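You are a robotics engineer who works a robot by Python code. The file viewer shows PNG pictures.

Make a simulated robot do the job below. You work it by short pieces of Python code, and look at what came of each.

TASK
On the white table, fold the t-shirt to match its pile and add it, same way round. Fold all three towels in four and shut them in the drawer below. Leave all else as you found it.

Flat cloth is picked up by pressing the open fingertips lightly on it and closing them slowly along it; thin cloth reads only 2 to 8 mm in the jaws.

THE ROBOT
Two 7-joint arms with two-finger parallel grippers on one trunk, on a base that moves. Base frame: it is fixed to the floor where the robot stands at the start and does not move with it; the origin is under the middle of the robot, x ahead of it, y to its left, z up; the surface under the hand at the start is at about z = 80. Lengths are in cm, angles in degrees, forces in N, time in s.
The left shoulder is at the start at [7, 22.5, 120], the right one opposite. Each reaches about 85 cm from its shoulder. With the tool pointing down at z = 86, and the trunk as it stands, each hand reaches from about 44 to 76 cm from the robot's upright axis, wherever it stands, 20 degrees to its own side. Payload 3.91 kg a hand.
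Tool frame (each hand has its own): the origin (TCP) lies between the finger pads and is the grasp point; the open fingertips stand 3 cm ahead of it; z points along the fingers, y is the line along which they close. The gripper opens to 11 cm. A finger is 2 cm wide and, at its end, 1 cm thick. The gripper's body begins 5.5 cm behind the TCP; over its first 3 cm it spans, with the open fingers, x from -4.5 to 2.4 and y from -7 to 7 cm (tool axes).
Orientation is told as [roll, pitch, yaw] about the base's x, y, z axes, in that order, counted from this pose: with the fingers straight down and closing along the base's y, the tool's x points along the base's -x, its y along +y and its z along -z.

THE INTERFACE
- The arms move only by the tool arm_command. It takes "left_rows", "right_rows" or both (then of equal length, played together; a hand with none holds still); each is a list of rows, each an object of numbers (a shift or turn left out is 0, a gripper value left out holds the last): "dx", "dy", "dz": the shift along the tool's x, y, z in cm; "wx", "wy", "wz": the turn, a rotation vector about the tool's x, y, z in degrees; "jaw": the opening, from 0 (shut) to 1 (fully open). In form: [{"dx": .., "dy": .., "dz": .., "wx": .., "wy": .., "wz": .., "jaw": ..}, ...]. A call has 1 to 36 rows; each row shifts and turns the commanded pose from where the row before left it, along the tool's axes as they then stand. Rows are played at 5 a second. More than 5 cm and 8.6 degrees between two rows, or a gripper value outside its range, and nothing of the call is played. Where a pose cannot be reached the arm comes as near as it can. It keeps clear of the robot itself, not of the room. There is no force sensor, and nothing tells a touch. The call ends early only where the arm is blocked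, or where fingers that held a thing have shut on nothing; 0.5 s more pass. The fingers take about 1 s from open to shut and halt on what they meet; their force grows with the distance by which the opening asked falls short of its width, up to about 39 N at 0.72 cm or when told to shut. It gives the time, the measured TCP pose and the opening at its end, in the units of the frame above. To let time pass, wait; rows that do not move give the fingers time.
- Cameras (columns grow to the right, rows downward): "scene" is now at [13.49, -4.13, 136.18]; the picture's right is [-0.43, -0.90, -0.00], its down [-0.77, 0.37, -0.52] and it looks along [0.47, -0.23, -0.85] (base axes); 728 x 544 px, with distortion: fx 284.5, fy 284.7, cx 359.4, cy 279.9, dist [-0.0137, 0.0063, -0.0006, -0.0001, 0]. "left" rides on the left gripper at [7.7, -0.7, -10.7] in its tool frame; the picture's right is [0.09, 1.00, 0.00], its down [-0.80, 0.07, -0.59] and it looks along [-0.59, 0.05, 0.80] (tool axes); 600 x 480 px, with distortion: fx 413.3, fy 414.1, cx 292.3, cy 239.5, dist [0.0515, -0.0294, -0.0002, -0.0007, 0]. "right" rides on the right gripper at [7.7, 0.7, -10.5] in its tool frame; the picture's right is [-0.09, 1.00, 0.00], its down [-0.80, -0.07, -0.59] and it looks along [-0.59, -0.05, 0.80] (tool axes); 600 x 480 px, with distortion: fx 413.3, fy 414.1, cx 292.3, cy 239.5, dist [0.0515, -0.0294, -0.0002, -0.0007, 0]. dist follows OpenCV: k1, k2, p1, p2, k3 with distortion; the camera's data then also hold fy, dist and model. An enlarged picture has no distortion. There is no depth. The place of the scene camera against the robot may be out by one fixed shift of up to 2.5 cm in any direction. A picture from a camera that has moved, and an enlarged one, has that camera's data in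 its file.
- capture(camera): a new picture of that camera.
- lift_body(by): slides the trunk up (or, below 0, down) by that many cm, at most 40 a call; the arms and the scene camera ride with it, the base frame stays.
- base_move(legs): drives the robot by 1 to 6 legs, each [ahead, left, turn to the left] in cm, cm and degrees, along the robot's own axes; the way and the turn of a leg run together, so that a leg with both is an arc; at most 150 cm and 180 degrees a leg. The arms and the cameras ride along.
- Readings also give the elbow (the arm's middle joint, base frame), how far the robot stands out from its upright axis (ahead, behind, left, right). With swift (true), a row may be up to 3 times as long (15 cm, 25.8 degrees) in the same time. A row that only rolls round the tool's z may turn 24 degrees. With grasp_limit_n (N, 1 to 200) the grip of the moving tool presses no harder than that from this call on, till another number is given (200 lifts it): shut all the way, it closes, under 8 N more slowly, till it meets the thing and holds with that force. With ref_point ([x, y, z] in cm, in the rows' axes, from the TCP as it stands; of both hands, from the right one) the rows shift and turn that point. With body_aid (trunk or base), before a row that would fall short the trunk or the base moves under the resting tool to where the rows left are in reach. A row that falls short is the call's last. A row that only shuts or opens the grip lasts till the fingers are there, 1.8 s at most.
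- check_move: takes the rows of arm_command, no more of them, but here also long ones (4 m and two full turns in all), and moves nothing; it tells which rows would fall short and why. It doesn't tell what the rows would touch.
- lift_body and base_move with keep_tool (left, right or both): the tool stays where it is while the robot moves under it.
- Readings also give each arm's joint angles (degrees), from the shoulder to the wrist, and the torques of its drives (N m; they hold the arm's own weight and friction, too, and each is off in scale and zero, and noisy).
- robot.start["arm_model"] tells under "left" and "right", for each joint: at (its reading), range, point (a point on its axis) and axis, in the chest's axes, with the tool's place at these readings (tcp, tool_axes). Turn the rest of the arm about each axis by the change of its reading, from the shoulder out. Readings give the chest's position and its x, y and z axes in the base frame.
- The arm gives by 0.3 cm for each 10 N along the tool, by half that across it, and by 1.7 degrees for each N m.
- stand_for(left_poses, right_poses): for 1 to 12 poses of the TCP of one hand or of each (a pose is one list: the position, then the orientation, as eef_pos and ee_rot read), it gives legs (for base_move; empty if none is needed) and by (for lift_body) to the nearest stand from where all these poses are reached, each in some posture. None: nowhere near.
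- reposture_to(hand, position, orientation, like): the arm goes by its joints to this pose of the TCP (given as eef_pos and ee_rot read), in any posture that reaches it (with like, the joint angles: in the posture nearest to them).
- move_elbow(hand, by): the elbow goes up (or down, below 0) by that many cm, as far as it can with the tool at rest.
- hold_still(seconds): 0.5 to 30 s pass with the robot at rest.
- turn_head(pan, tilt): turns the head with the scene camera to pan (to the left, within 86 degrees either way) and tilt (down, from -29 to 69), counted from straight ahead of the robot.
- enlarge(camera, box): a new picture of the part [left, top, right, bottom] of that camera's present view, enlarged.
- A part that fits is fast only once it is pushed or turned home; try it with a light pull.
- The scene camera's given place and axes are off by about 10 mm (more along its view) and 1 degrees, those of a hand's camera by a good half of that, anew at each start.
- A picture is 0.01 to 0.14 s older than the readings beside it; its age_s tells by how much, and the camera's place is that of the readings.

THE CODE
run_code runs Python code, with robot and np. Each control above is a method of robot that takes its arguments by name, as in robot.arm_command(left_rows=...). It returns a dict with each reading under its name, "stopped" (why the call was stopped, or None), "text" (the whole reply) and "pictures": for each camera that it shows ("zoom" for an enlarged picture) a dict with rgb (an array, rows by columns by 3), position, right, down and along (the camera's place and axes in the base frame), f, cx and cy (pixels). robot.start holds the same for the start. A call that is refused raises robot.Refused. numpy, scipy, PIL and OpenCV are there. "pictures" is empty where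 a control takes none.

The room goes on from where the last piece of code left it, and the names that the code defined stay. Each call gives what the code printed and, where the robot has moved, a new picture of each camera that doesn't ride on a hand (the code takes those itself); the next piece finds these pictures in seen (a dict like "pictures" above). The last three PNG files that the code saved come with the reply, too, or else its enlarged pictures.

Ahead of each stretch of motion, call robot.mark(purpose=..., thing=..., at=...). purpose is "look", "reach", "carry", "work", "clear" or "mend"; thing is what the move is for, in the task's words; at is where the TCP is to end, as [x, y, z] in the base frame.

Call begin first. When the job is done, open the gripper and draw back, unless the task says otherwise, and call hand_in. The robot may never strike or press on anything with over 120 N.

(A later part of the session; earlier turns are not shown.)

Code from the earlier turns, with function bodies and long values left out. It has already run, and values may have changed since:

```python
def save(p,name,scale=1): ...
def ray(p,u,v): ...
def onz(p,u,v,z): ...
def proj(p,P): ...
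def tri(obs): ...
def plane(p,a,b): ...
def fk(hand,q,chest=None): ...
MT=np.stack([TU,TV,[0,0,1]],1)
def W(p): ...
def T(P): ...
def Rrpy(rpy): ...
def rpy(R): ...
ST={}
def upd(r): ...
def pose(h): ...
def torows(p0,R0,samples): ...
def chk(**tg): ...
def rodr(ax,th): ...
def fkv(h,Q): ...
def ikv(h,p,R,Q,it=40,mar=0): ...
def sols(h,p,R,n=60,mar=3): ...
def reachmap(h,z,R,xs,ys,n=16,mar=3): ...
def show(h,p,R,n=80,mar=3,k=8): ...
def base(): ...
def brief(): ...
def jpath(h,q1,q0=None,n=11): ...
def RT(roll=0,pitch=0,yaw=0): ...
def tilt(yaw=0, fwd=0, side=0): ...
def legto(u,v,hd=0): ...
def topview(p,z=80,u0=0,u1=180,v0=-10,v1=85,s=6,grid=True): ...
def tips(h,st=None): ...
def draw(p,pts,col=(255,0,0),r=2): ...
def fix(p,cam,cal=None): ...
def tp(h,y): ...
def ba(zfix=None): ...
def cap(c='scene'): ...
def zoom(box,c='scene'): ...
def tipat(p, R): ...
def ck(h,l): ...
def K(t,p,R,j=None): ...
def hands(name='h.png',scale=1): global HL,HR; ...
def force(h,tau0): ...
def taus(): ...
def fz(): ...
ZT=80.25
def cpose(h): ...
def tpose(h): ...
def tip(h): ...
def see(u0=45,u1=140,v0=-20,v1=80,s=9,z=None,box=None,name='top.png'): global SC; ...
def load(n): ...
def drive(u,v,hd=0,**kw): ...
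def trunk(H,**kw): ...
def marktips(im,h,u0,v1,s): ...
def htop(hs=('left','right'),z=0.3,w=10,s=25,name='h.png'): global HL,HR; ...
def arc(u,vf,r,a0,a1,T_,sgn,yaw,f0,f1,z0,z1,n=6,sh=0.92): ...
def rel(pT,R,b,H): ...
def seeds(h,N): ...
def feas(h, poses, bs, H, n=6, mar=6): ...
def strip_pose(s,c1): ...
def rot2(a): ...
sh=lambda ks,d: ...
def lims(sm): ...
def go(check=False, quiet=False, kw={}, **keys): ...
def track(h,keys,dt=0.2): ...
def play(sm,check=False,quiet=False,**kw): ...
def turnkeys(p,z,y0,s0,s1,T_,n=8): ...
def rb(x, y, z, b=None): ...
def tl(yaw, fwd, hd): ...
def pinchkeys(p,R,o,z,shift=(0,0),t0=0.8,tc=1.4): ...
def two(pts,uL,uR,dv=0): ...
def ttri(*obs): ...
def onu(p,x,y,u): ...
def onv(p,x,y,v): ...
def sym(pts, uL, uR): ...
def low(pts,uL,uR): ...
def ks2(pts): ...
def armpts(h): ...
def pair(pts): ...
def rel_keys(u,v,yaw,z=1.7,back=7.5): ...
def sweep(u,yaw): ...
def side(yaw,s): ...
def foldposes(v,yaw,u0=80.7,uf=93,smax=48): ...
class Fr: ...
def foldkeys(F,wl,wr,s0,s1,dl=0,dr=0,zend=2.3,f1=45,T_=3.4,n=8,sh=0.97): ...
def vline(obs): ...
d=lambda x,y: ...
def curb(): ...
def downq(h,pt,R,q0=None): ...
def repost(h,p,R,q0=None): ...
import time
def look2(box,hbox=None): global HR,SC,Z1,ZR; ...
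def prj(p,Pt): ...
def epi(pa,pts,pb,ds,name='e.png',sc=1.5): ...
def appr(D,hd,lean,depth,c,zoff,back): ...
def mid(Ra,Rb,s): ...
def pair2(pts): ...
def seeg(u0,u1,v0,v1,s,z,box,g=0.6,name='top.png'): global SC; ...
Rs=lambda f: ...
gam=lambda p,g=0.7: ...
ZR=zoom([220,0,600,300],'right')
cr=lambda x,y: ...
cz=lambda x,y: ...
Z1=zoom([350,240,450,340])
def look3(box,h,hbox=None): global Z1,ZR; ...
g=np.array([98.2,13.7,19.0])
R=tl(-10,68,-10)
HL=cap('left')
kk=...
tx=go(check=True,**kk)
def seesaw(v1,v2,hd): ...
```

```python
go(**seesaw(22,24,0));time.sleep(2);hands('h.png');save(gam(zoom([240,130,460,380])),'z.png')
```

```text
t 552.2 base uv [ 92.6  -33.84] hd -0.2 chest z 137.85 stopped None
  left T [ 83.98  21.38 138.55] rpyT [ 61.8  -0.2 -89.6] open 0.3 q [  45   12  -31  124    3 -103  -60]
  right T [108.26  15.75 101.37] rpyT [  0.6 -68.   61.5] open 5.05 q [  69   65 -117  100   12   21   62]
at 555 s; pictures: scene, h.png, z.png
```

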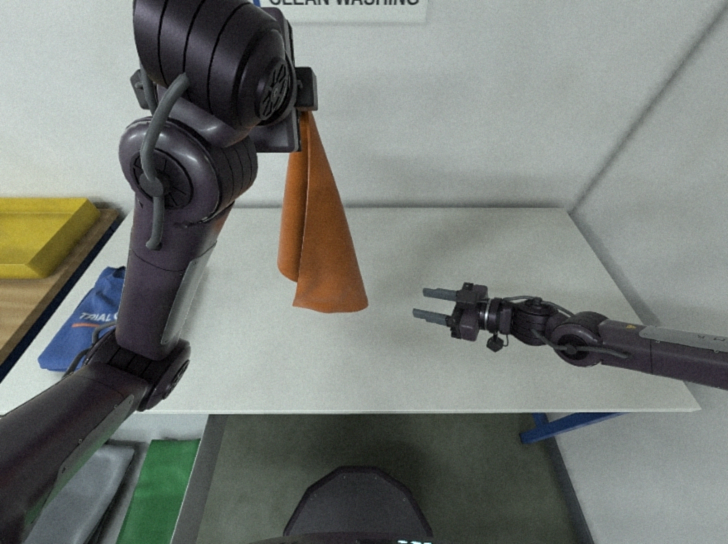

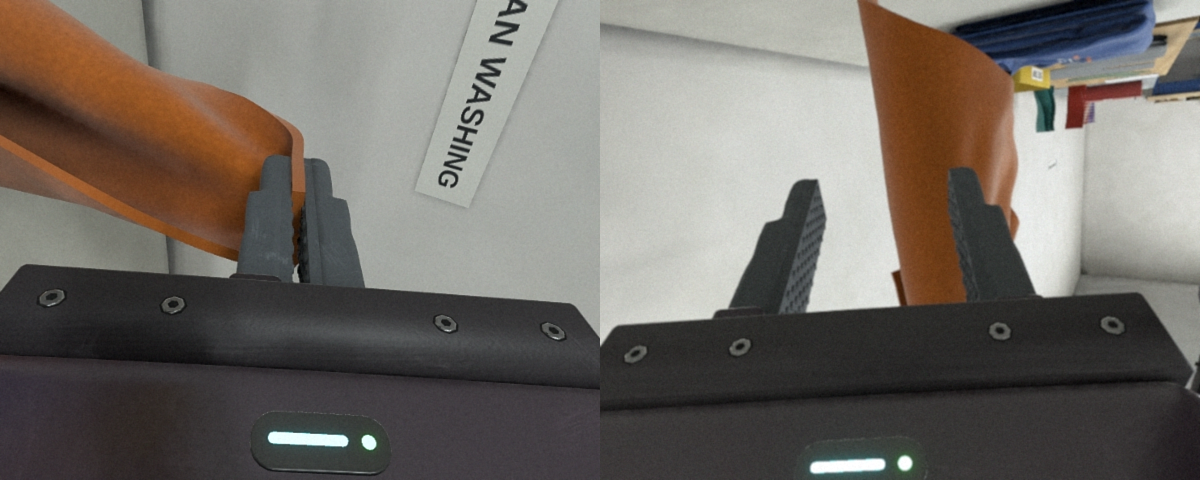

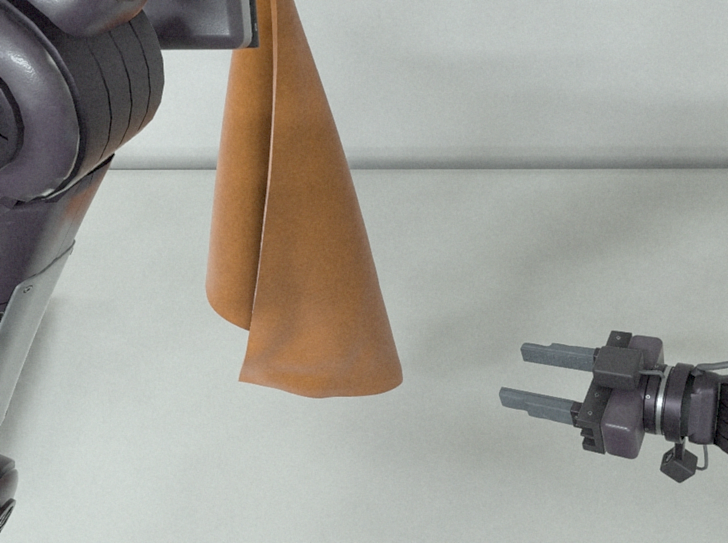

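```python
robot.mark(purpose='reach',thing='second corner of the orange towel',at=[float(x) for x in W(np.array([90,22,ZT+16]))])
for f,z in [(74,57),(78,57),(76,55)]:
    kk=dict(left=[K(1.6,[84,26,z],tilt(-30,f),0),K(3.4,[84,26,z],tilt(35,f),0)],right=[K(3.4,[99,10,19.5],tl(38,68,38),5)])
    tx=go(check=True,**kk);print(f,z,tx[:200])
    if 'short' not in tx: break
if 'short' not in tx:
    go(**kk);time.sleep(2);look3([260,200,440,380],'right',[120,0,500,300])
```

```text
74 57 n 18: every row is in reach
t 558.8 base uv [ 92.6  -33.84] hd -0.2 chest z 137.93 stopped None
  left T [ 83.84  23.14 138.07] rpyT [-63.5 -52.2  68.2] open 0.3 q [ 58  28 -59 123  54 -90  44]
  right T [100.72   7.86 100.94] rpyT [  0.3 -68.1  37.6] open 5.05 q [  52   59 -118  120   40  -19   50]
at 560 s; pictures: scene, z.png
```

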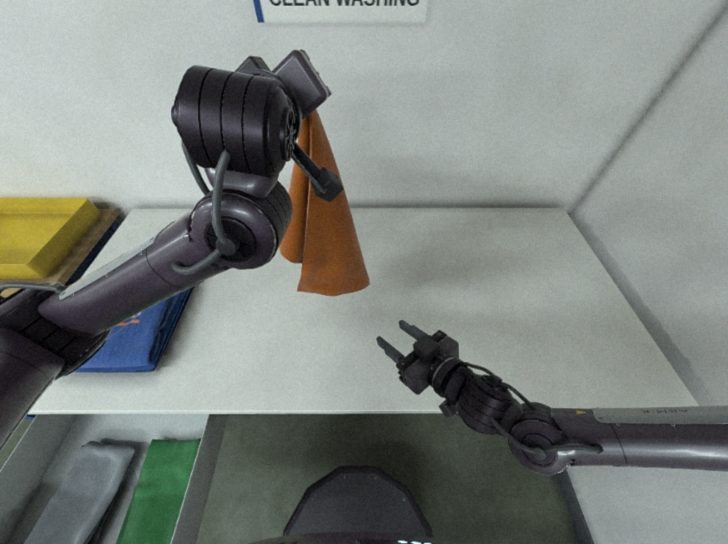

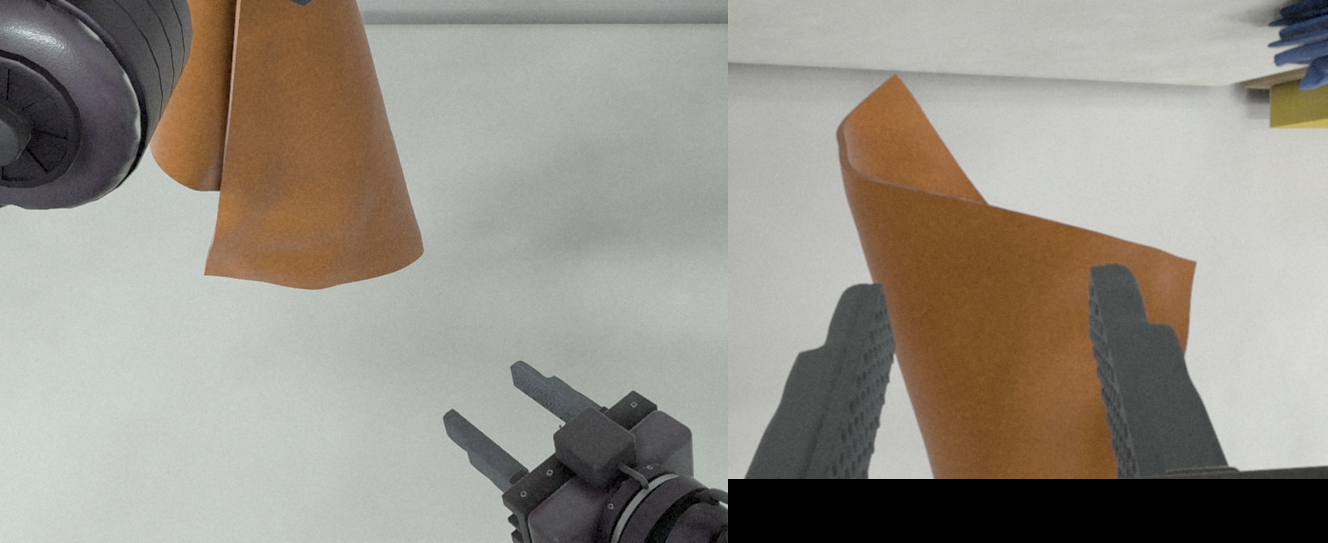

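```python
print(ST['trunk travel left (down, up)'])
print(ttri((Z1,205,275),(ZR,468,262)),ttri((Z1,423,255),(ZR,112,150)))
save(gam(cap('left')),'h.png')
for p,y,f,hd in [([84,22,57],35,45,0),([84,22,57],35,35,0),([84,20,57],60,60,45),([82,20,57],60,65,60),([80,20,57],70,70,70),([82,20,57],-30,65,60),([84,18,57],60,45,45),([84,18,57],80,45,60)]:
    print(p,y,f,hd,go(check=True,left=[K(3,p,tl(y,f,hd),0)])[:210])
```

```text
[-87.4, 6.6]
(array([78.8, 19.4, 20.8]), [array([ 1.1, -1.4]), array([ 2.6, -1. ])]) (array([95.5, 26.3, 14. ]), [array([ 0.7, -0.4]), array([ 1.4, -0.7])])
[84, 22, 57] 35 45 0 n 15: every row is in reach
[84, 22, 57] 35 35 0 n 15: every row is in reach
[84, 20, 57] 60 60 45 n 15: left hand would fall short: row 8, 9, 10, 11, 12 (row 8: joint 6 at its end (1 is at the shoulder); short by 0.5 cm and 3.0 degrees; no clear posture reaches the last pose from here; it does with the base
[82, 20, 57] 60 65 60 n 15: left hand would fall short: row 7, 8, 9, 10, 11, 12, 13, 14 (row 7: joint 6 at its end (1 is at the shoulder); short by 0.4 cm and 4.0 degrees; no clear posture reaches the last pose from here; it does wi
[80, 20, 57] 70 70 70 n 15: left hand would fall short: row 7, 8, 9, 10, 11, 12, 13, 14 (row 7: joint 6 at its end (1 is at the shoulder); short by 0.4 cm and 5.0 degrees; no clear posture reaches the last pose from here; it does wi
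[82, 20, 57] -30 65 60 n 17: left hand would fall short: row 7, 8, 9, 10, 11, 12, 13, 14, 15, 16, 17 (row 7: joint 6 at its end (1 is at the shoulder); short by 0.3 cm and 6.0 degrees; no clear posture reaches the last pose from here
[84, 18, 57] 60 45 45 n 15: left hand would fall short: row 7, 8, 9, 10, 11, 12, 13 (row 7: joint 6 at its end (1 is at the shoulder); short by 0.5 cm and 3.0 degrees; another posture of the arm reaches the last pose; with body_aid 
[84, 18, 57] 80 45 60 n 15: left hand would fall short: row 7, 8, 9, 10, 11, 12, 13, 14 (row 7: joint 6 at its end (1 is at the shoulder); short by 0.6 cm and 5.0 degrees; no clear posture reaches the last pose from here; it does wi
at 560 s; pictures: scene, h.png
```

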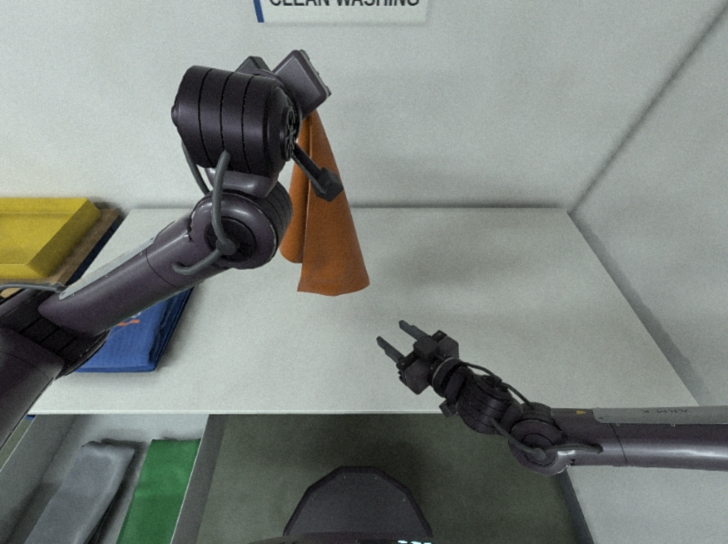

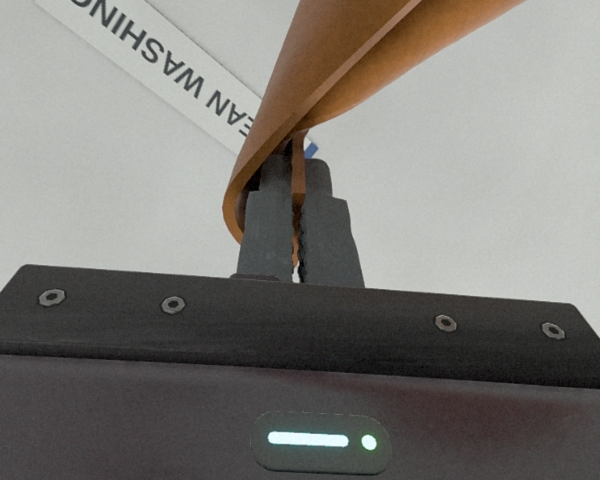

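```python
for f in (25,30,35):
    kk=dict(left=[K(2.6,[84,22,56],tilt(35,f),0)])
    tx=go(check=True,**kk);print(f,tx[:200])
    if 'short' not in tx: break
go(**kk);time.sleep(2);print(armpts('left'));look3([260,200,440,380],'right',[120,0,500,300]);save(gam(cap('left')),'h.png')
```

```text
25 n 13: left hand would fall short: row 8, 9, 10, 11, 12 (row 8: joint 6 at its end (1 is at the shoulder); short by 0.3 cm and 4.0 degrees; another posture of the arm reaches the last pose; with body_a
30 n 13: left hand would fall short: row 8, 9, 10, 11 (row 8: joint 6 at its end (1 is at the shoulder); short by 0.2 cm and 3.0 degrees; another posture of the arm reaches the last pose; with body_aid t
35 n 13: left hand would fall short: row 10 (row 10: joint 6 at its end (1 is at the shoulder); short by 0.2 cm and 3.0 degrees; another posture of the arm reaches the last pose; with body_aid the robot 
Traceback (most recent call last):
  File "code161", line 5, in <module>
    go(**kk);time.sleep(2);print(armpts('left'));look3([260,200,440,380],'right',[120,0,500,300]);save(gam(cap('left')),'h.png')
    ~~^^^^^^
  File "code35", line 21, in go
    return play(sm,check=check,quiet=quiet,**kw)
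  File "code36", line 12, in play
    if 'every row is in reach' not in tx or 'short' in tx: raise RuntimeError('not played, n %d: '%n+tx)
                                                           ^^^^^^^^^^^^^^^^^^^^^^^^^^^^^^^^^^^^^^^^^^^^^
RuntimeError: not played, n 13: left hand would fall short: row 10 (row 10: joint 6 at its end (1 is at the shoulder); short by 0.2 cm and 3.0 degrees; another posture of the arm reaches the last pose; with body_aid the robot looks for a place from which the rows are in reach)
at 560 s; pictures: scene
```

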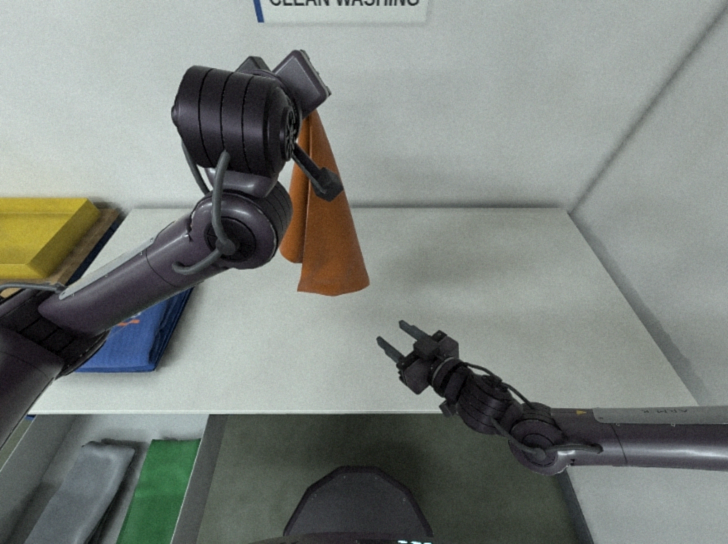

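```python
ok=False
for f,Tt,p in [(25,3.6,[84,22,56]),(30,3.6,[84,22,56]),(30,4,[84,24,55]),(35,3.2,[84,22,56]),(35,3,[84,22,57])]:
    kk=dict(left=[K(Tt,p,tilt(35,f),0)])
    tx=go(check=True,**kk);print(f,Tt,tx[:120])
    if 'short' not in tx: ok=True;break
if ok:
    go(**kk);time.sleep(2);print(armpts('left'));look3([260,200,440,380],'right',[120,0,500,300]);save(gam(cap('left')),'h.png')
```

```text
25 3.6 n 18: left hand would fall short: row 11, 12, 13, 14 (row 11: joint 6 at its end (1 is at the shoulder); short by 0.2 cm
30 3.6 n 18: every row is in reach
t: 563.9
left_eef_pos: [40.8, -73.31, 138.21]
left_ee_rot: [-32.5, -37.4, 12.9]
left_opening: 0.3
left_joint angles: [47.3, -0.9, -22.3, 116.0, -2.3, -115.6, 59.4]
left_joint torques: [13.76, -2.01, 3.0, 2.85, 0.33, 0.68, 0.06]
left_elbow: [27.0, -48.8, 119.0]
right_eef_pos: [20.07, -79.76, 100.93]
right_ee_rot: [0.3, -68.1, 4.2]
right_opening: 5.05
right_joint angles: [52.6, 59.1, -118.4, 119.9, 39.7, -19.4, 49.8]
right_joint torques: [6.46, 2.32, 2.97, 5.39, 1.44, 0.98, -0.17]
right_elbow: [-19.4, -100.4, 126.9]
left joints allow a turn about the tool's z of: [20.0, -120.0]
trunk travel left
[]
t 563.9 base uv [ 92.6  -33.84] hd -0.2 chest z 137.91 stopped None
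  left T [ 83.97  21.64 138.21] rpyT [-32.5 -37.4  46.3] open 0.3 q [  47   -1  -22  116   -2 -116   59]
  right T [100.76   7.88 100.93] rpyT [  0.3 -68.1  37.6] open 5.05 q [  53   59 -118  120   40  -19   50]
Traceback (most recent call last):
  File "code162", line 7, in <module>
    go(**kk);time.sleep(2);print(armpts('left'));look3([260,200,440,380],'right',[120,0,500,300]);save(gam(cap('left')),'h.png')
    ~~^^^^^^
  File "code35", line 21, in go
    return play(sm,check=check,quiet=quiet,**kw)
  File "code36", line 23, in play
    print(r['text'][:600]); print([l for l in r['text'].split('\n') if 'short' in l or 'block' in l]); brief(); raise RuntimeError('ended short: %s %s'%(r['stopped'],{h:-MT.T@v for h,v in e.items()}))
                                                                                                                ^^^^^^^^^^^^^^^^^^^^^^^^^^^^^^^^^^^^^^^^^^^^^^^^^^^^^^^^^^^^^^^^^^^^^^^^^^^^^^^^^^^^^^^^
RuntimeError: ended short: None {'left': array([-0.03,  1.14, -0.64])}
at 564 s; pictures: scene
```

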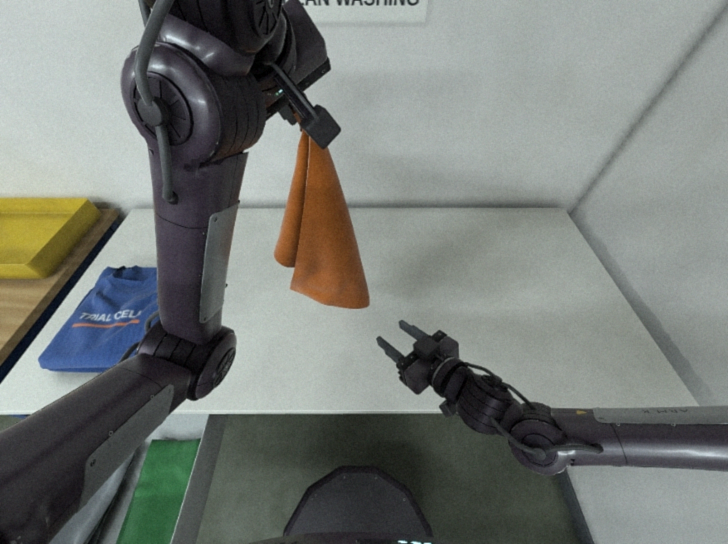

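```python
time.sleep(2);look3([250,100,450,340],'right',[120,0,500,300]);save(gam(cap('left')),'h.png');print(tip('left'),(MT.T@pose('left')[1]).T.round(2))
```

```text
[83.97 23.86 55.95] [[ 0.57 -0.55 -0.61]
 [-0.82 -0.38 -0.43]
 [ 0.    0.74 -0.67]]
at 565 s; pictures: z.png, h.png
```

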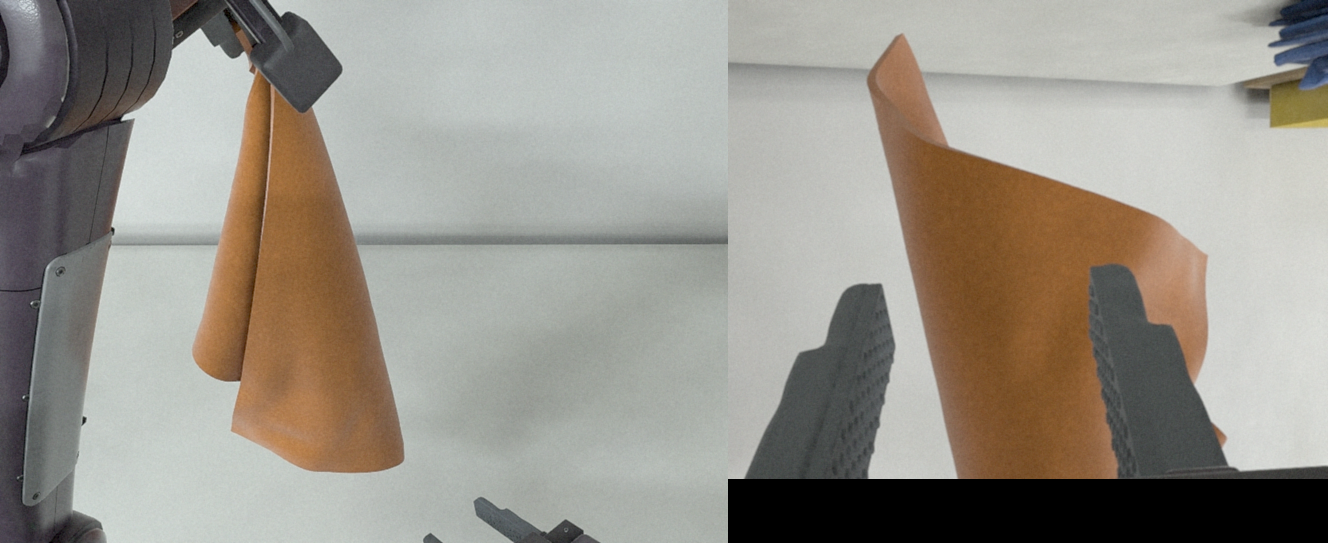

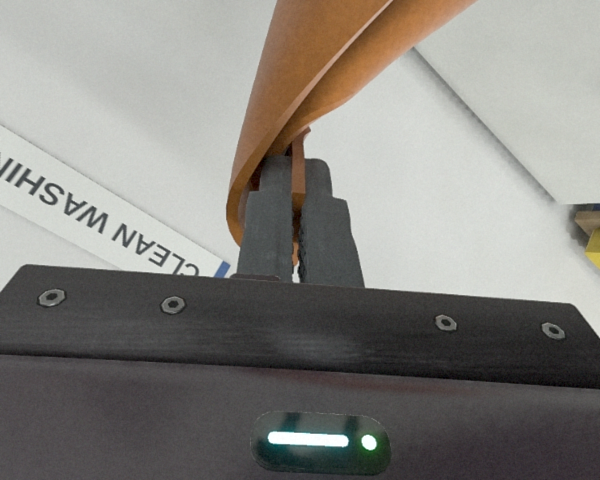

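```python
print(ttri((Z1,232,431),(ZR,480,255)),ttri((Z1,305,468),(ZR,432,218)))
for U0,V0,hdl in [(100,22,0),(106,20,0),(96,20,10)]:
    lk=[K(3,[U0,V0,56],tl(-90+hdl,68,hdl),0)]
    print('L',U0,go(check=True,left=lk)[:150])
    A=np.array([U0-5.5,V0-5,19.5])
    for hd,ln in [(-45,60),(-60,60),(-60,50),(-75,50)]:
        R=tl(hd,ln,hd);ax=MT.T@R[:,2];g=A+3.3*np.array([1,0,0]);p0=g-8*ax
        print('  ',hd,ln,go(check=True,right=[K(1.5,[92,6,21],tl(0,62,0),5),K(3,p0,R,5),K(4,g,R,5)])[:170])
```

```text
(array([77.4, 19.8, 20.5]), [array([ 0.7, -0.9]), array([ 1.9, -0.8])]) (array([84.7, 16.9, 18.1]), [array([ 0.3, -0.5]), array([ 1.1, -0.5])])
L 100 n 19: left hand would fall short: row 9, 10, 11, 12, 13, 14, 15, 16, 17, 18, 19 (row 9: the arm would meet the robot's body; short by 1.3 cm and 8.0 d
   -45 60 n 20: right hand would fall short: row 10, 11, 12, 13, 14, 15 (row 10: the arm would meet the robot's body; short by 0.3 cm and 3.0 degrees; another posture of the arm re
   -60 60 n 21: right hand would fall short: row 10, 11, 12, 13, 14, 15, 16 (row 10: the arm would meet the robot's body; short by 0.6 cm and 5.0 degrees; the last pose is in reach
   -60 50 n 21: right hand would fall short: row 10, 11, 12, 13, 14, 15, 16 (row 10: the arm would meet the robot's body; short by 1.0 cm and 7.0 degrees; the last pose is in reach
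   -75 50 n 24: right hand would fall short: row 10, 11, 12, 13, 14, 15, 16, 17, 18, 19 (row 10: the arm would meet the robot's body; short by 0.5 cm and 4.0 degrees; no clear post
L 106 n 19: left hand would fall short: row 9, 10, 11, 12, 13, 14, 15, 16, 17, 18, 19 (row 9: the arm would meet the robot's body; short by 0.6 cm and 3.0 d
   -45 60 n 20: right hand would fall short: row 11, 12, 13, 14, 15 (row 11: the arm would meet the robot's body; short by 1.1 cm and 7.0 degrees; another posture of the arm reache
   -60 60 n 21: right hand would fall short: row 10, 11, 12, 13, 14, 15, 16 (row 10: the arm would meet the robot's body; short by 0.3 cm and 3.0 degrees; no clear posture reaches 
   -60 50 n 21: right hand would fall short: row 10, 11, 12, 13, 14, 15, 16 (row 10: the arm would meet the robot's body; short by 0.8 cm and 6.0 degrees; the last pose is in reach
   -75 50 n 24: right hand would fall short: row 10, 11, 12, 13, 14, 15, 16, 17, 18, 19 (row 10: the arm would meet the robot's body; short by 0.4 cm and 4.0 degrees; no clear post
L 96 n 18: left hand would fall short: row 2, 3, 4, 5, 6, 7, 8, 9, 10, 12, 13, 14, 15, 16, 17, 18 (row 2: joint 6 at its end (1 is at the shoulder); short 
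   -45 60 n 20: right hand would fall short: row 10, 11, 12, 13, 14, 15 (row 10: the arm would meet the robot's body; short by 0.7 cm and 4.0 degrees; the last pose is in reach wit
   -60 60 n 21: right hand would fall short: row 10, 11, 12, 13, 14, 15, 16, 17 (row 10: the arm would meet the robot's body; short by 1.0 cm and 6.0 degrees; no clear posture reac
   -60 50 n 21: right hand would fall short: row 10, 11, 12, 13, 14, 15, 16 (row 10: the arm would meet the robot's body; short by 1.1 cm and 7.0 degrees; the last pose is in reach
   -75 50 n 24: right hand would fall short: row 10, 11, 12, 13, 14, 15, 16, 17, 18, 19 (row 10: the arm would meet the robot's body; short by 0.7 cm and 5.0 degrees; no clear post
at 565 s; pictures: scene
```

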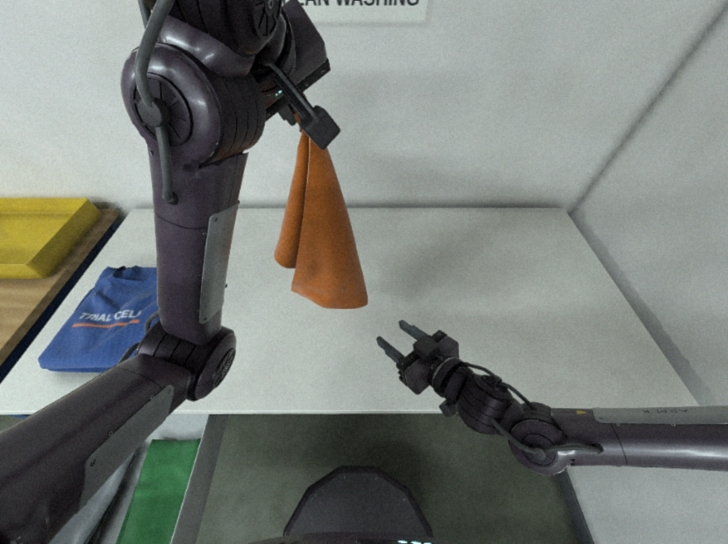

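```python
def sols(h,p,R,n=200):
    x,y=rel(tipat(p,R),R,curb(),ST['chest position'][2])
    lo=np.array([-66,-23,-147,2,-84,-115,-172]);hi=np.array([170,147,147,144,84,115,172])
    Q0=np.random.uniform(lo,hi,(n,7))
    Q,err,P=ikv(h,np.array([x]*n),np.array([y]*n),Q0,it=60,mar=2)
    ok=err<0.2;Q=Q[ok];E=P[ok,3];o=np.argsort(E[:,2])
    return Q[o],E[o]
for p,R in [(tip('left'),pose('left')[1]),([80,20,56],tl(35+60,48,60)),([76,20,56],tl(35+115,45,115))]:
    Q,E=sols('left',p,R);print(p,len(Q))
    for q,e in list(zip(Q,E))[::max(1,len(Q)//10)]: print('  ',q.round().astype(int),e.round())
```

```text
[83.97 23.86 55.95] 14
   [ 128   30  -96  107  -82  -12 -159] [28. 36. 16.]
   [ 128   30  -97  107  -82  -12 -158] [28. 36. 16.]
   [ 128   30  -97  107  -81  -12 -158] [28. 36. 16.]
   [ 131   29 -101  107  -78  -10 -157] [27. 36. 18.]
   [ 133   29 -103  107  -77   -8 -157] [27. 36. 18.]
   [ 138   28 -109  108  -72   -6 -155] [25. 35. 20.]
   [ 138   28 -109  108  -72   -6 -155] [25. 35. 20.]
   [ 144   26 -116  109  -67   -2 -153] [24. 34. 22.]
   [ 147   24 -120  110  -63    0 -152] [23. 33. 23.]
   [ 155   20 -129  111  -54    4 -148] [20. 31. 25.]
   [ 155   19 -129  111  -54    4 -148] [20. 31. 26.]
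   [ 157   18 -131  111  -52    5 -147] [19. 31. 26.]
   [ 162   13 -138  112  -43    8 -143] [17. 28. 28.]
   [ 167    7 -144  113  -35   11 -139] [15. 25. 29.]
[80, 20, 56] 10
   [ 153  -18 -140   83  -82   39 -112] [21. 12. 24.]
   [ 153  -18 -140   83  -82   39 -112] [21. 12. 24.]
   [ 153  -18 -140   83  -82   39 -112] [21. 12. 24.]
   [ 153  -18 -140   83  -82   39 -112] [21. 12. 24.]
   [ 153  -18 -140   83  -82   39 -112] [21. 12. 24.]
   [ 153  -18 -140   83  -82   39 -112] [21. 12. 24.]
   [ 153  -18 -140   83  -82   39 -112] [21. 12. 24.]
   [ 154  -19 -142   84  -79   41 -110] [20. 12. 25.]
   [ 156  -21 -144   85  -77   42 -109] [19. 11. 25.]
   [ 156  -21 -144   85  -76   43 -109] [19. 11. 25.]
[76, 20, 56] 0
at 565 s; pictures: none, as the robot has not moved
```

```python
kk=dict(left=[K(1.0,[84,26,56],tilt(30,70),0),K(2.0,[84,26,56],tilt(-10,78),0),K(3.8,[85,26,56],tilt(-90,74),0),K(6.0,[86,26,56],tl(-175,72,12),0)])
tx=go(check=True,**kk);print(tx[:300])
if 'short' not in tx:
    go(**kk);time.sleep(2);look3([250,130,450,360],'right',[120,0,500,300]);save(gam(cap('left')),'h.png')
```

```text
n 35: every row is in reach
t 572.2 base uv [ 92.6  -33.84] hd -0.2 chest z 137.86 stopped None
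  left T [ 86.62  23.22 137.17] rpyT [-19.2  70.4 171.4] open 0.3 q [  50    3  -28  113  -67 -109  -88]
  right T [100.78   7.88 100.93] rpyT [  0.4 -68.1  37.6] open 5.05 q [  53   59 -118  120   40  -20   50]
at 575 s; pictures: scene, z.png, h.png
```

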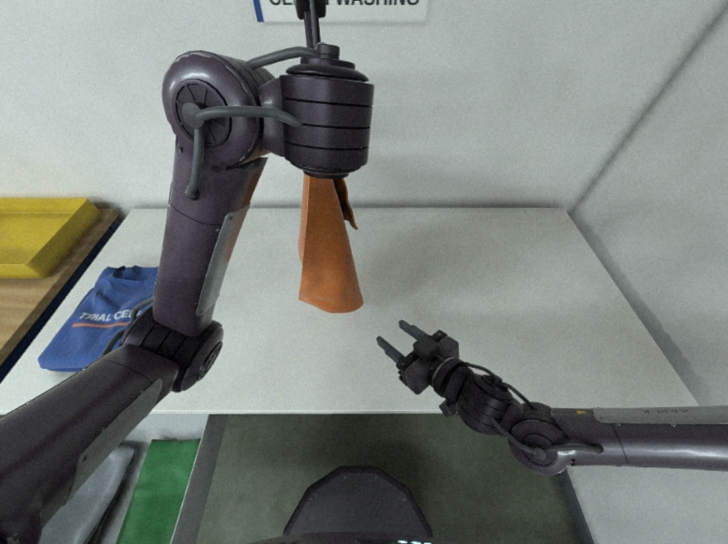

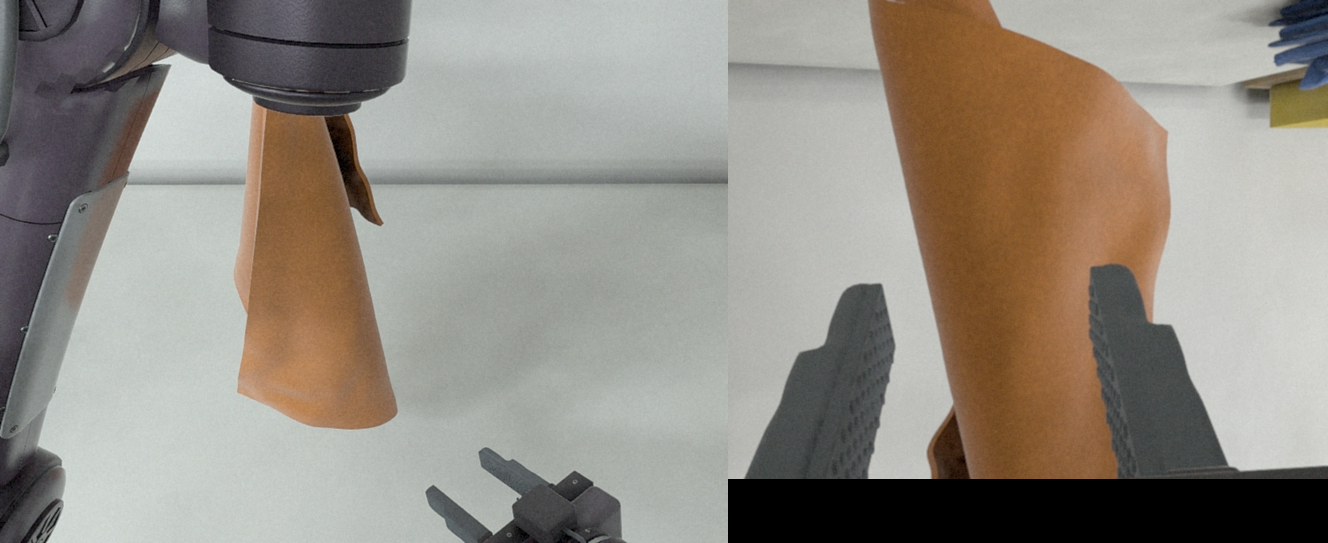

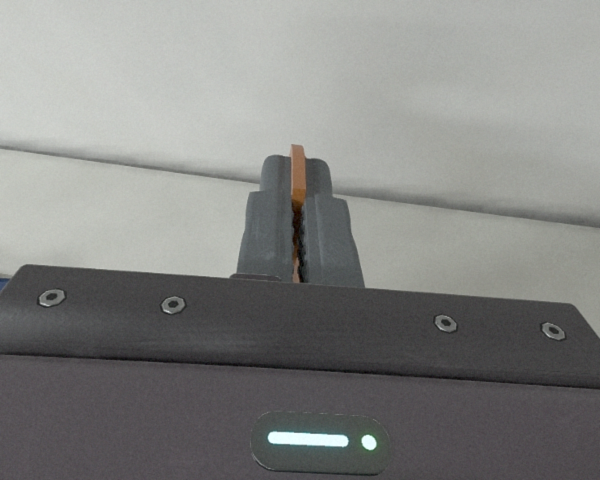

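```python
print([onv(Z1,383,224,v) for v in (26,29,32,35)])
robot.mark(purpose='reach',thing='second corner of the orange towel',at=[float(x) for x in W(np.array([90,22,ZT+30]))])
kk=dict(left=[K(2.8,[84,19.5,56],tl(-178,74,6),0)],right=[K(1.4,[104,15,26],tl(60,70,60),5),K(2.8,[104,22,31],tl(85,72,85),5)])
tx=go(check=True,**kk);print(tx[:300])
if 'short' not in tx:
    go(**kk);time.sleep(2);look3([270,150,470,350],'right',[120,0,500,300])
```

```text
[array([92.5, 26. , 34.6]), array([92.5, 29. , 31.9]), array([92.5, 32. , 29.2]), array([92.4, 35. , 26.6])]
n 14: every row is in reach
t 578.1 base uv [ 92.6  -33.84] hd -0.2 chest z 137.82 stopped None
  left T [ 84.29  16.66 137.04] rpyT [-14.7  73.7 171. ] open 0.3 q [  38    5  -24  132  -62 -108  -99]
  right T [106.73  21.66 112.26] rpyT [ -0.3 -71.6  85.1] open 5.05 q [  84   57 -111   86   -6   50   63]
at 580 s; pictures: scene, z.png
```

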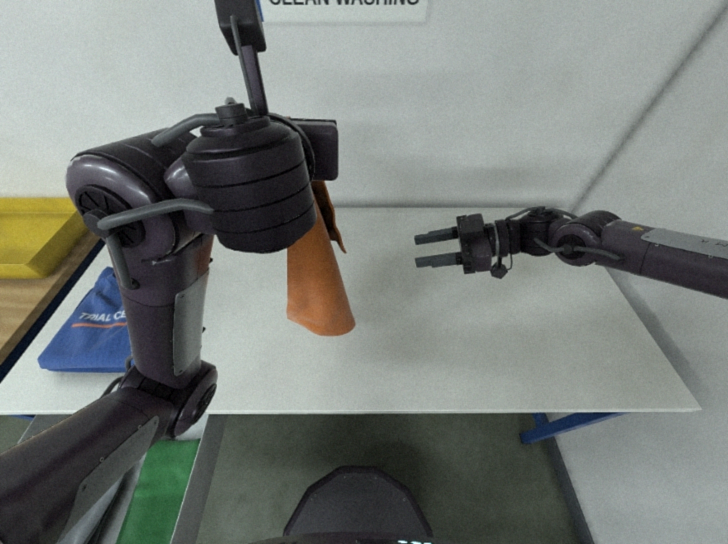

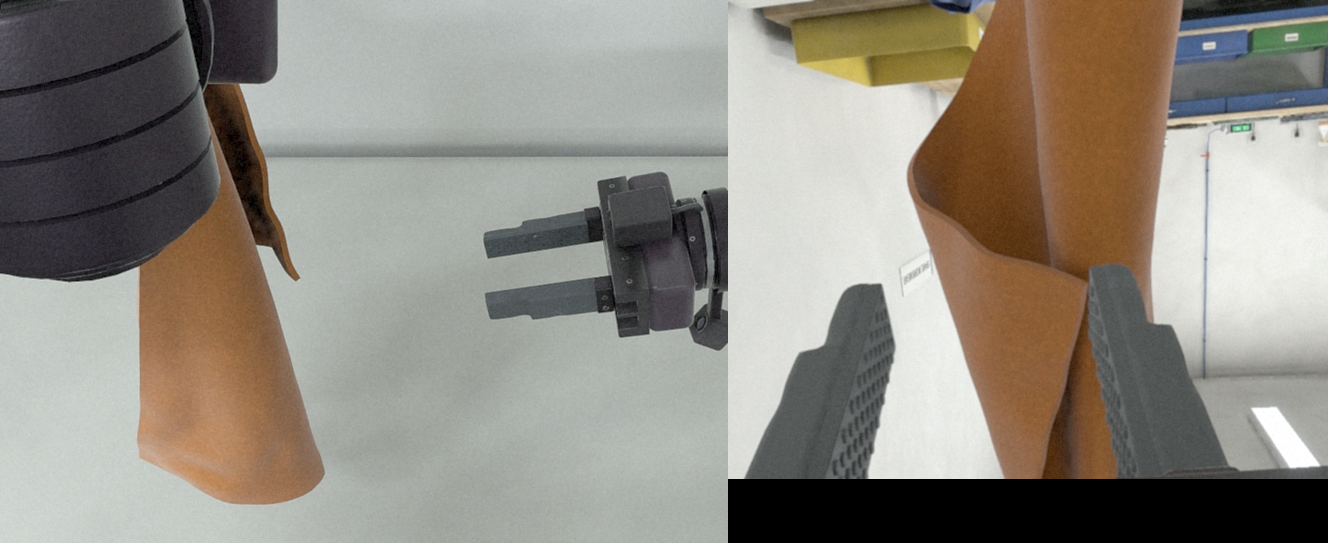

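```python
time.sleep(2);look3([300,180,390,290],'right',[120,0,500,300])
epi(ZR,[(360,280),(262,254),(185,185),(330,395),(300,40)],Z1,list(range(22,40,1)))
```

```text
red [(22, array([98.6, 19.5, 31.4])), (25, array([95.6, 19.5, 31.9])), (28, array([92.7, 19.5, 32.5])), (31, array([89.7, 19.5, 33. ])), (34, array([86.8, 19.5, 33.5])), (37, array([83.8, 19.5, 34. ]))]
blue [(22, array([98.6, 22.6, 30.4])), (25, array([95.7, 23.1, 30.8])), (28, array([92.8, 23.5, 31.1])), (31, array([89.8, 24. , 31.5])), (34, array([86.9, 24.4, 31.9])), (37, array([83.9, 24.8, 32.3]))]
green [(22, array([98.9, 24.9, 28. ])), (25, array([96. , 25.6, 28.1])), (28, array([93.1, 26.4, 28.2])), (31, array([90.2, 27.1, 28.2])), (34, array([87.3, 27.9, 28.3])), (37, array([84.4, 28.6, 28.4]))]
orange [(22, array([99.6, 20.6, 35. ])), (25, array([96.7, 20.8, 36. ])), (28, array([93.9, 20.9, 37.1])), (31, array([91.1, 21.1, 38.1])), (34, array([88.3, 21.2, 39.1])), (37, array([85.5, 21.4, 40.1]))]
magenta [(22, array([98.5, 21. , 24.2])), (25, array([95.6, 21.2, 23.7])), (28, array([92.6, 21.5, 23.3])), (31, array([89.7, 21.7, 22.8])), (34, array([86.7, 21.9, 22.3])), (37, array([83.8, 22.1, 21.9]))]
at 582 s; pictures: z.png, e.png
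```

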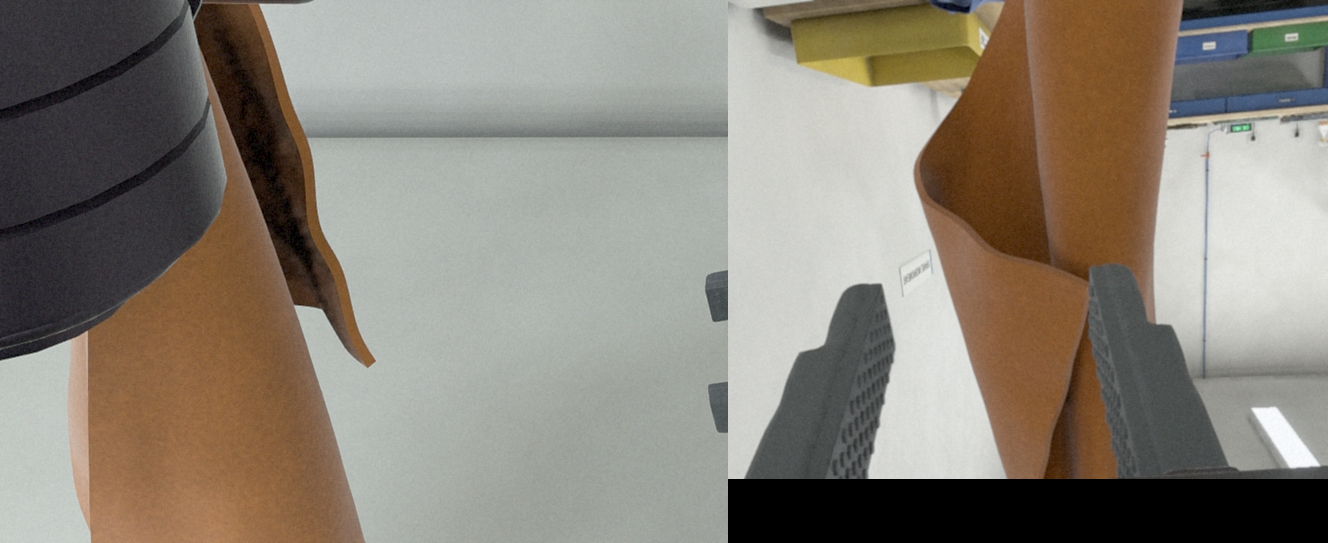

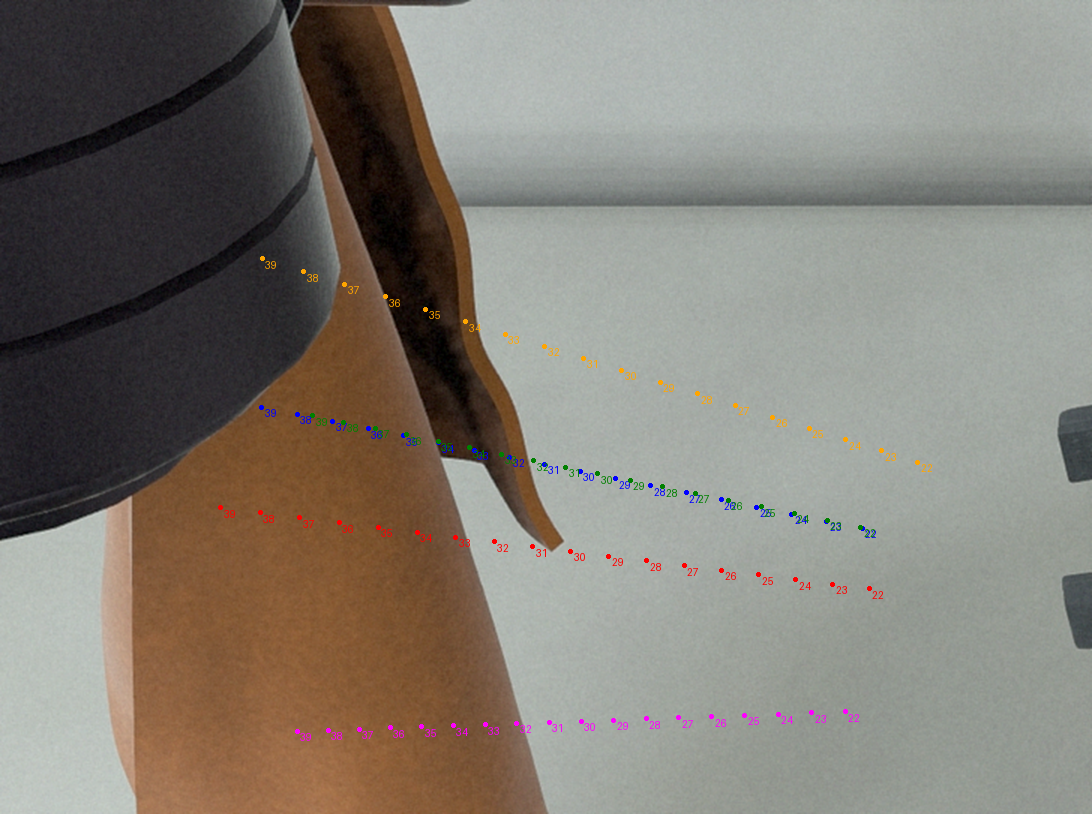

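```python
R=tl(27,72,27);ax=MT.T@R[:,2];g=np.array([89.5,22.8,33.4]);p0=g-8.5*ax
kk=[K(1.2,[101,16.5,34],tl(55,72,55),4.2),K(2.4,p0,R,3.6)]
tx=go(check=True,right=kk+[K(3.4,g,R,3.6)]);print(p0,tx[:300])
if 'short' not in tx:
    go(right=kk);time.sleep(2);look3([290,190,410,310],'right',[150,0,470,270])
```

```text
[93.17 15.6  36.03] n 17: every row is in reach
t 586.0 base uv [ 92.6  -33.84] hd -0.2 chest z 137.82 stopped None
  left T [ 84.26  16.65 137.05] rpyT [-14.6  73.7 171.1] open 0.3 q [  38    5  -24  132  -62 -108  -99]
  right T [ 94.47  13.05 117.22] rpyT [  0.4 -72.2  26.6] open 3.75 q [  71   50 -111  133   35  -53   58]
at 586 s; pictures: scene, z.png
```

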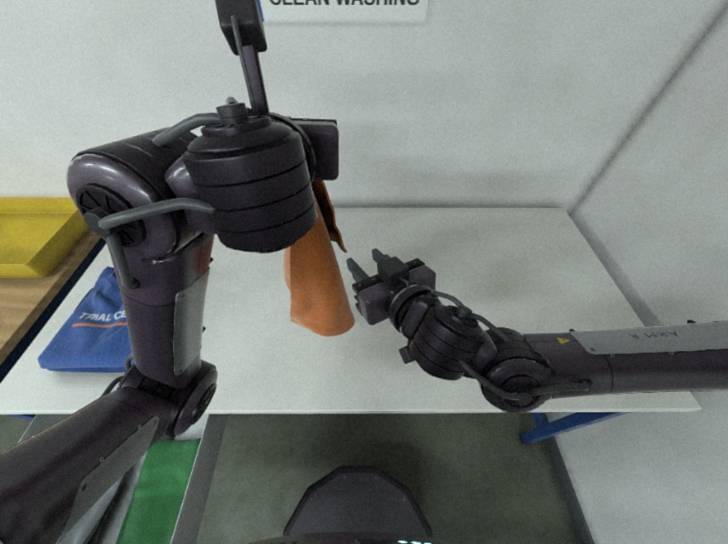

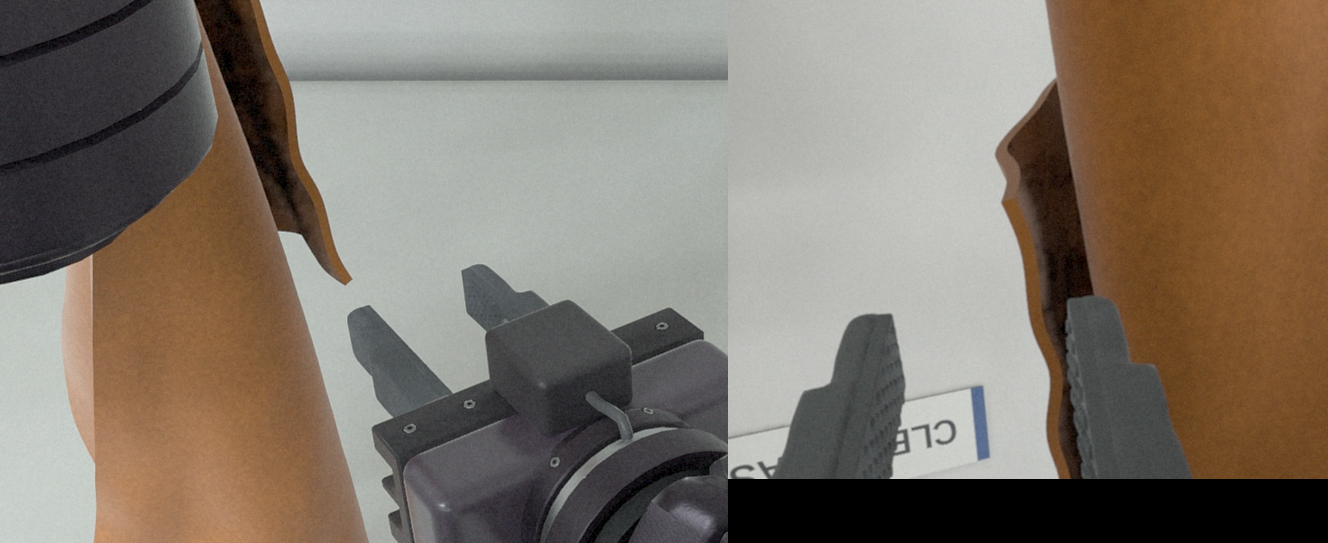

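```python
def intool(P,h='right'):
    return ((MT.T@pose(h)[1]).T@(np.array(P)-tip(h))).round(2)
Cc,e=ttri((Z1,349,283),(ZR,277,202));print(Cc,e,intool(Cc))
for px,d in [((299,265),None),((312,330),None)]:
    r=ray(ZR,*px);r/=np.linalg.norm(r);o=np.array(ZR['position'])
    print(px,[intool(T(o+r*s)-[0,0,ZT]) for s in (21,23,25)])
for px in [(342,170),(362,285)]:
    r=ray(ZR,*px);r/=np.linalg.norm(r);o=np.array(ZR['position'])
    print('tube',px,[intool(T(o+r*s)-[0,0,ZT]) for s in (22,24,26)])
```

```text
[90.4 19.7 33.2] [array([ 1.4, -0.8]), array([ 2.2, -1. ])] [1.21 0.6  5.55]
(299, 265) [array([-0.26,  1.07,  4.61]), array([-1.09,  1.07,  6.43]), array([-1.93,  1.08,  8.25])]
(312, 330) [array([-1.86,  1.32,  3.79]), array([-2.85,  1.35,  5.52]), array([-3.84,  1.37,  7.26])]
tube (342, 170) [array([1.67, 2.43, 6.4 ]), array([1.05, 2.56, 8.29]), array([ 0.43,  2.68, 10.19])]
tube (362, 285) [array([-1.27,  2.85,  5.15]), array([-2.16,  3.01,  6.94]), array([-3.05,  3.18,  8.72])]
at 586 s; pictures: none, as the robot has not moved
```

```python
Rr=pose('right')[1];Ax=MT.T@Rr
g=tip('right')+Ax@np.array([0,-0.1,8.85])
go(right=[K(1.5,g,R,3.6)],quiet=True)
look3([290,190,410,310],'right',[150,50,470,330])
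```

```text
at 588 s; pictures: scene, z.png
```

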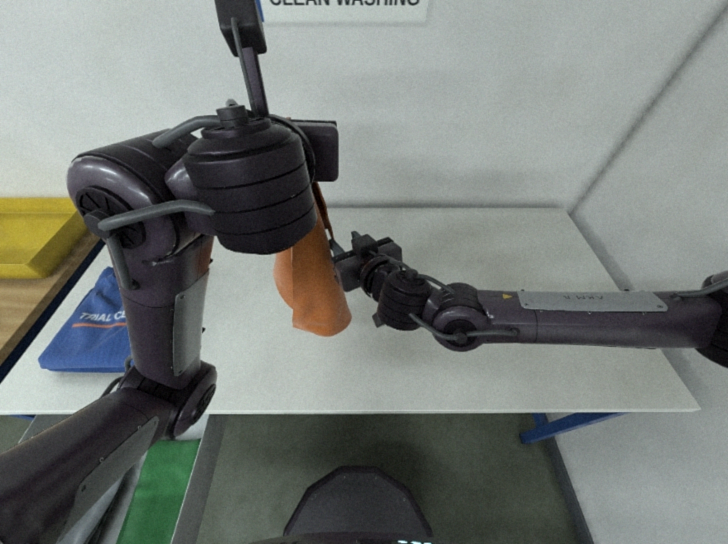

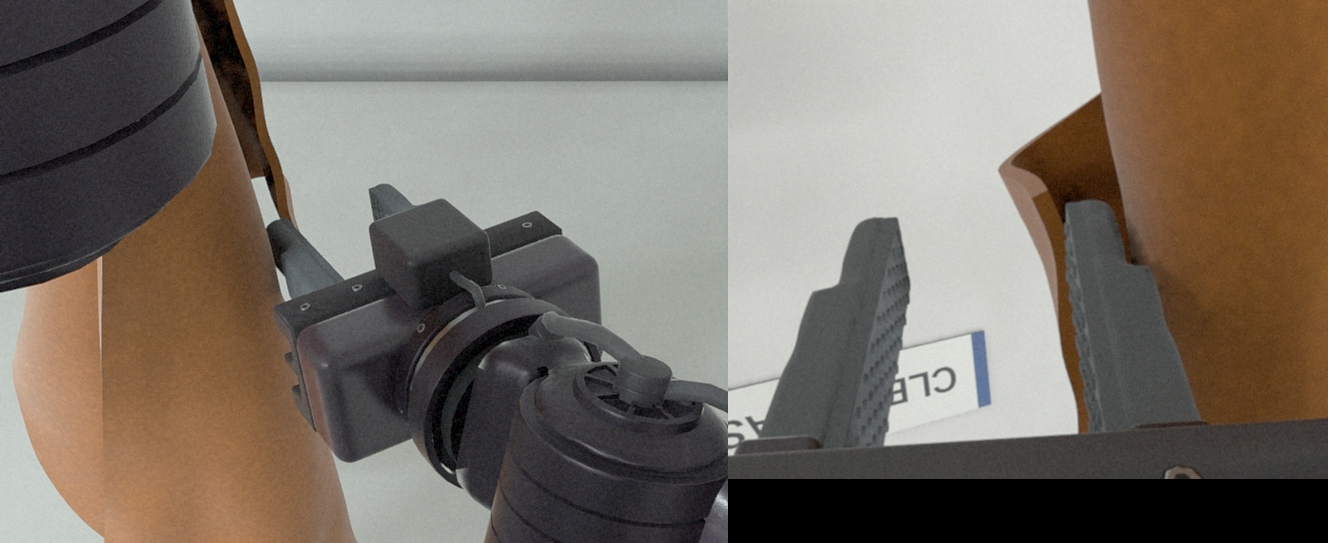

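```python
time.sleep(2);look3([315,205,375,265],'right',[230,100,400,280])
```

```text
at 590 s; pictures: z.png
```

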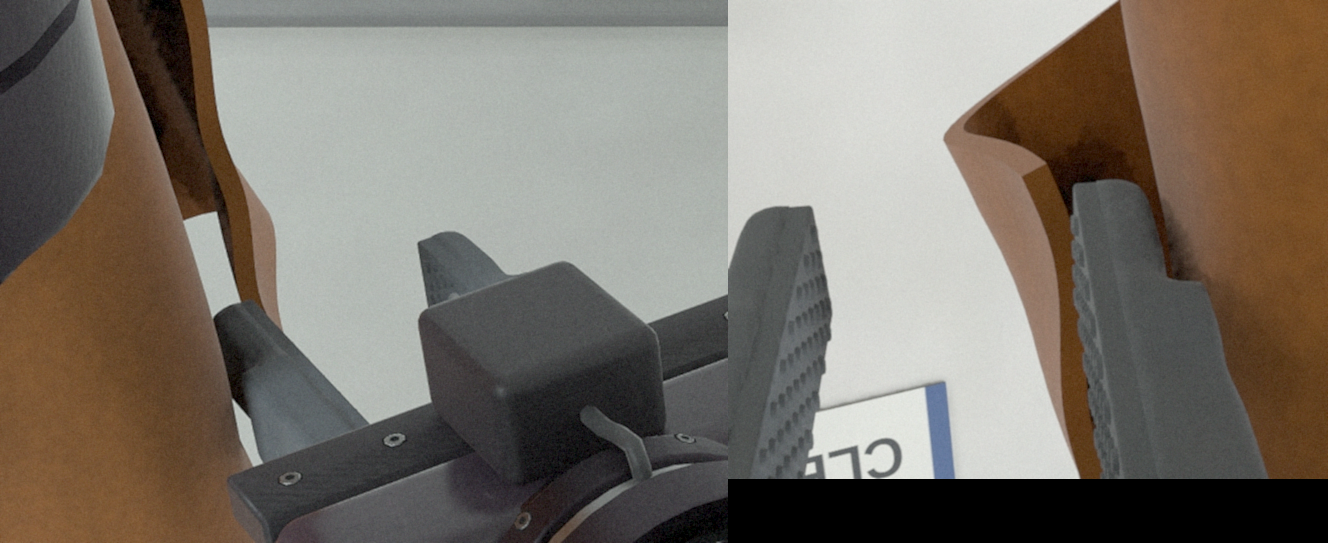

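```python
R2=tl(44,72,44);g2=g+Ax@np.array([0,-0.5,1.8])
go(right=[K(1.4,g2,R2,4.6)],quiet=True);time.sleep(1.5)
look3([310,195,380,265],'right',[180,100,420,340])
```

```text
at 596 s; pictures: scene, z.png
```

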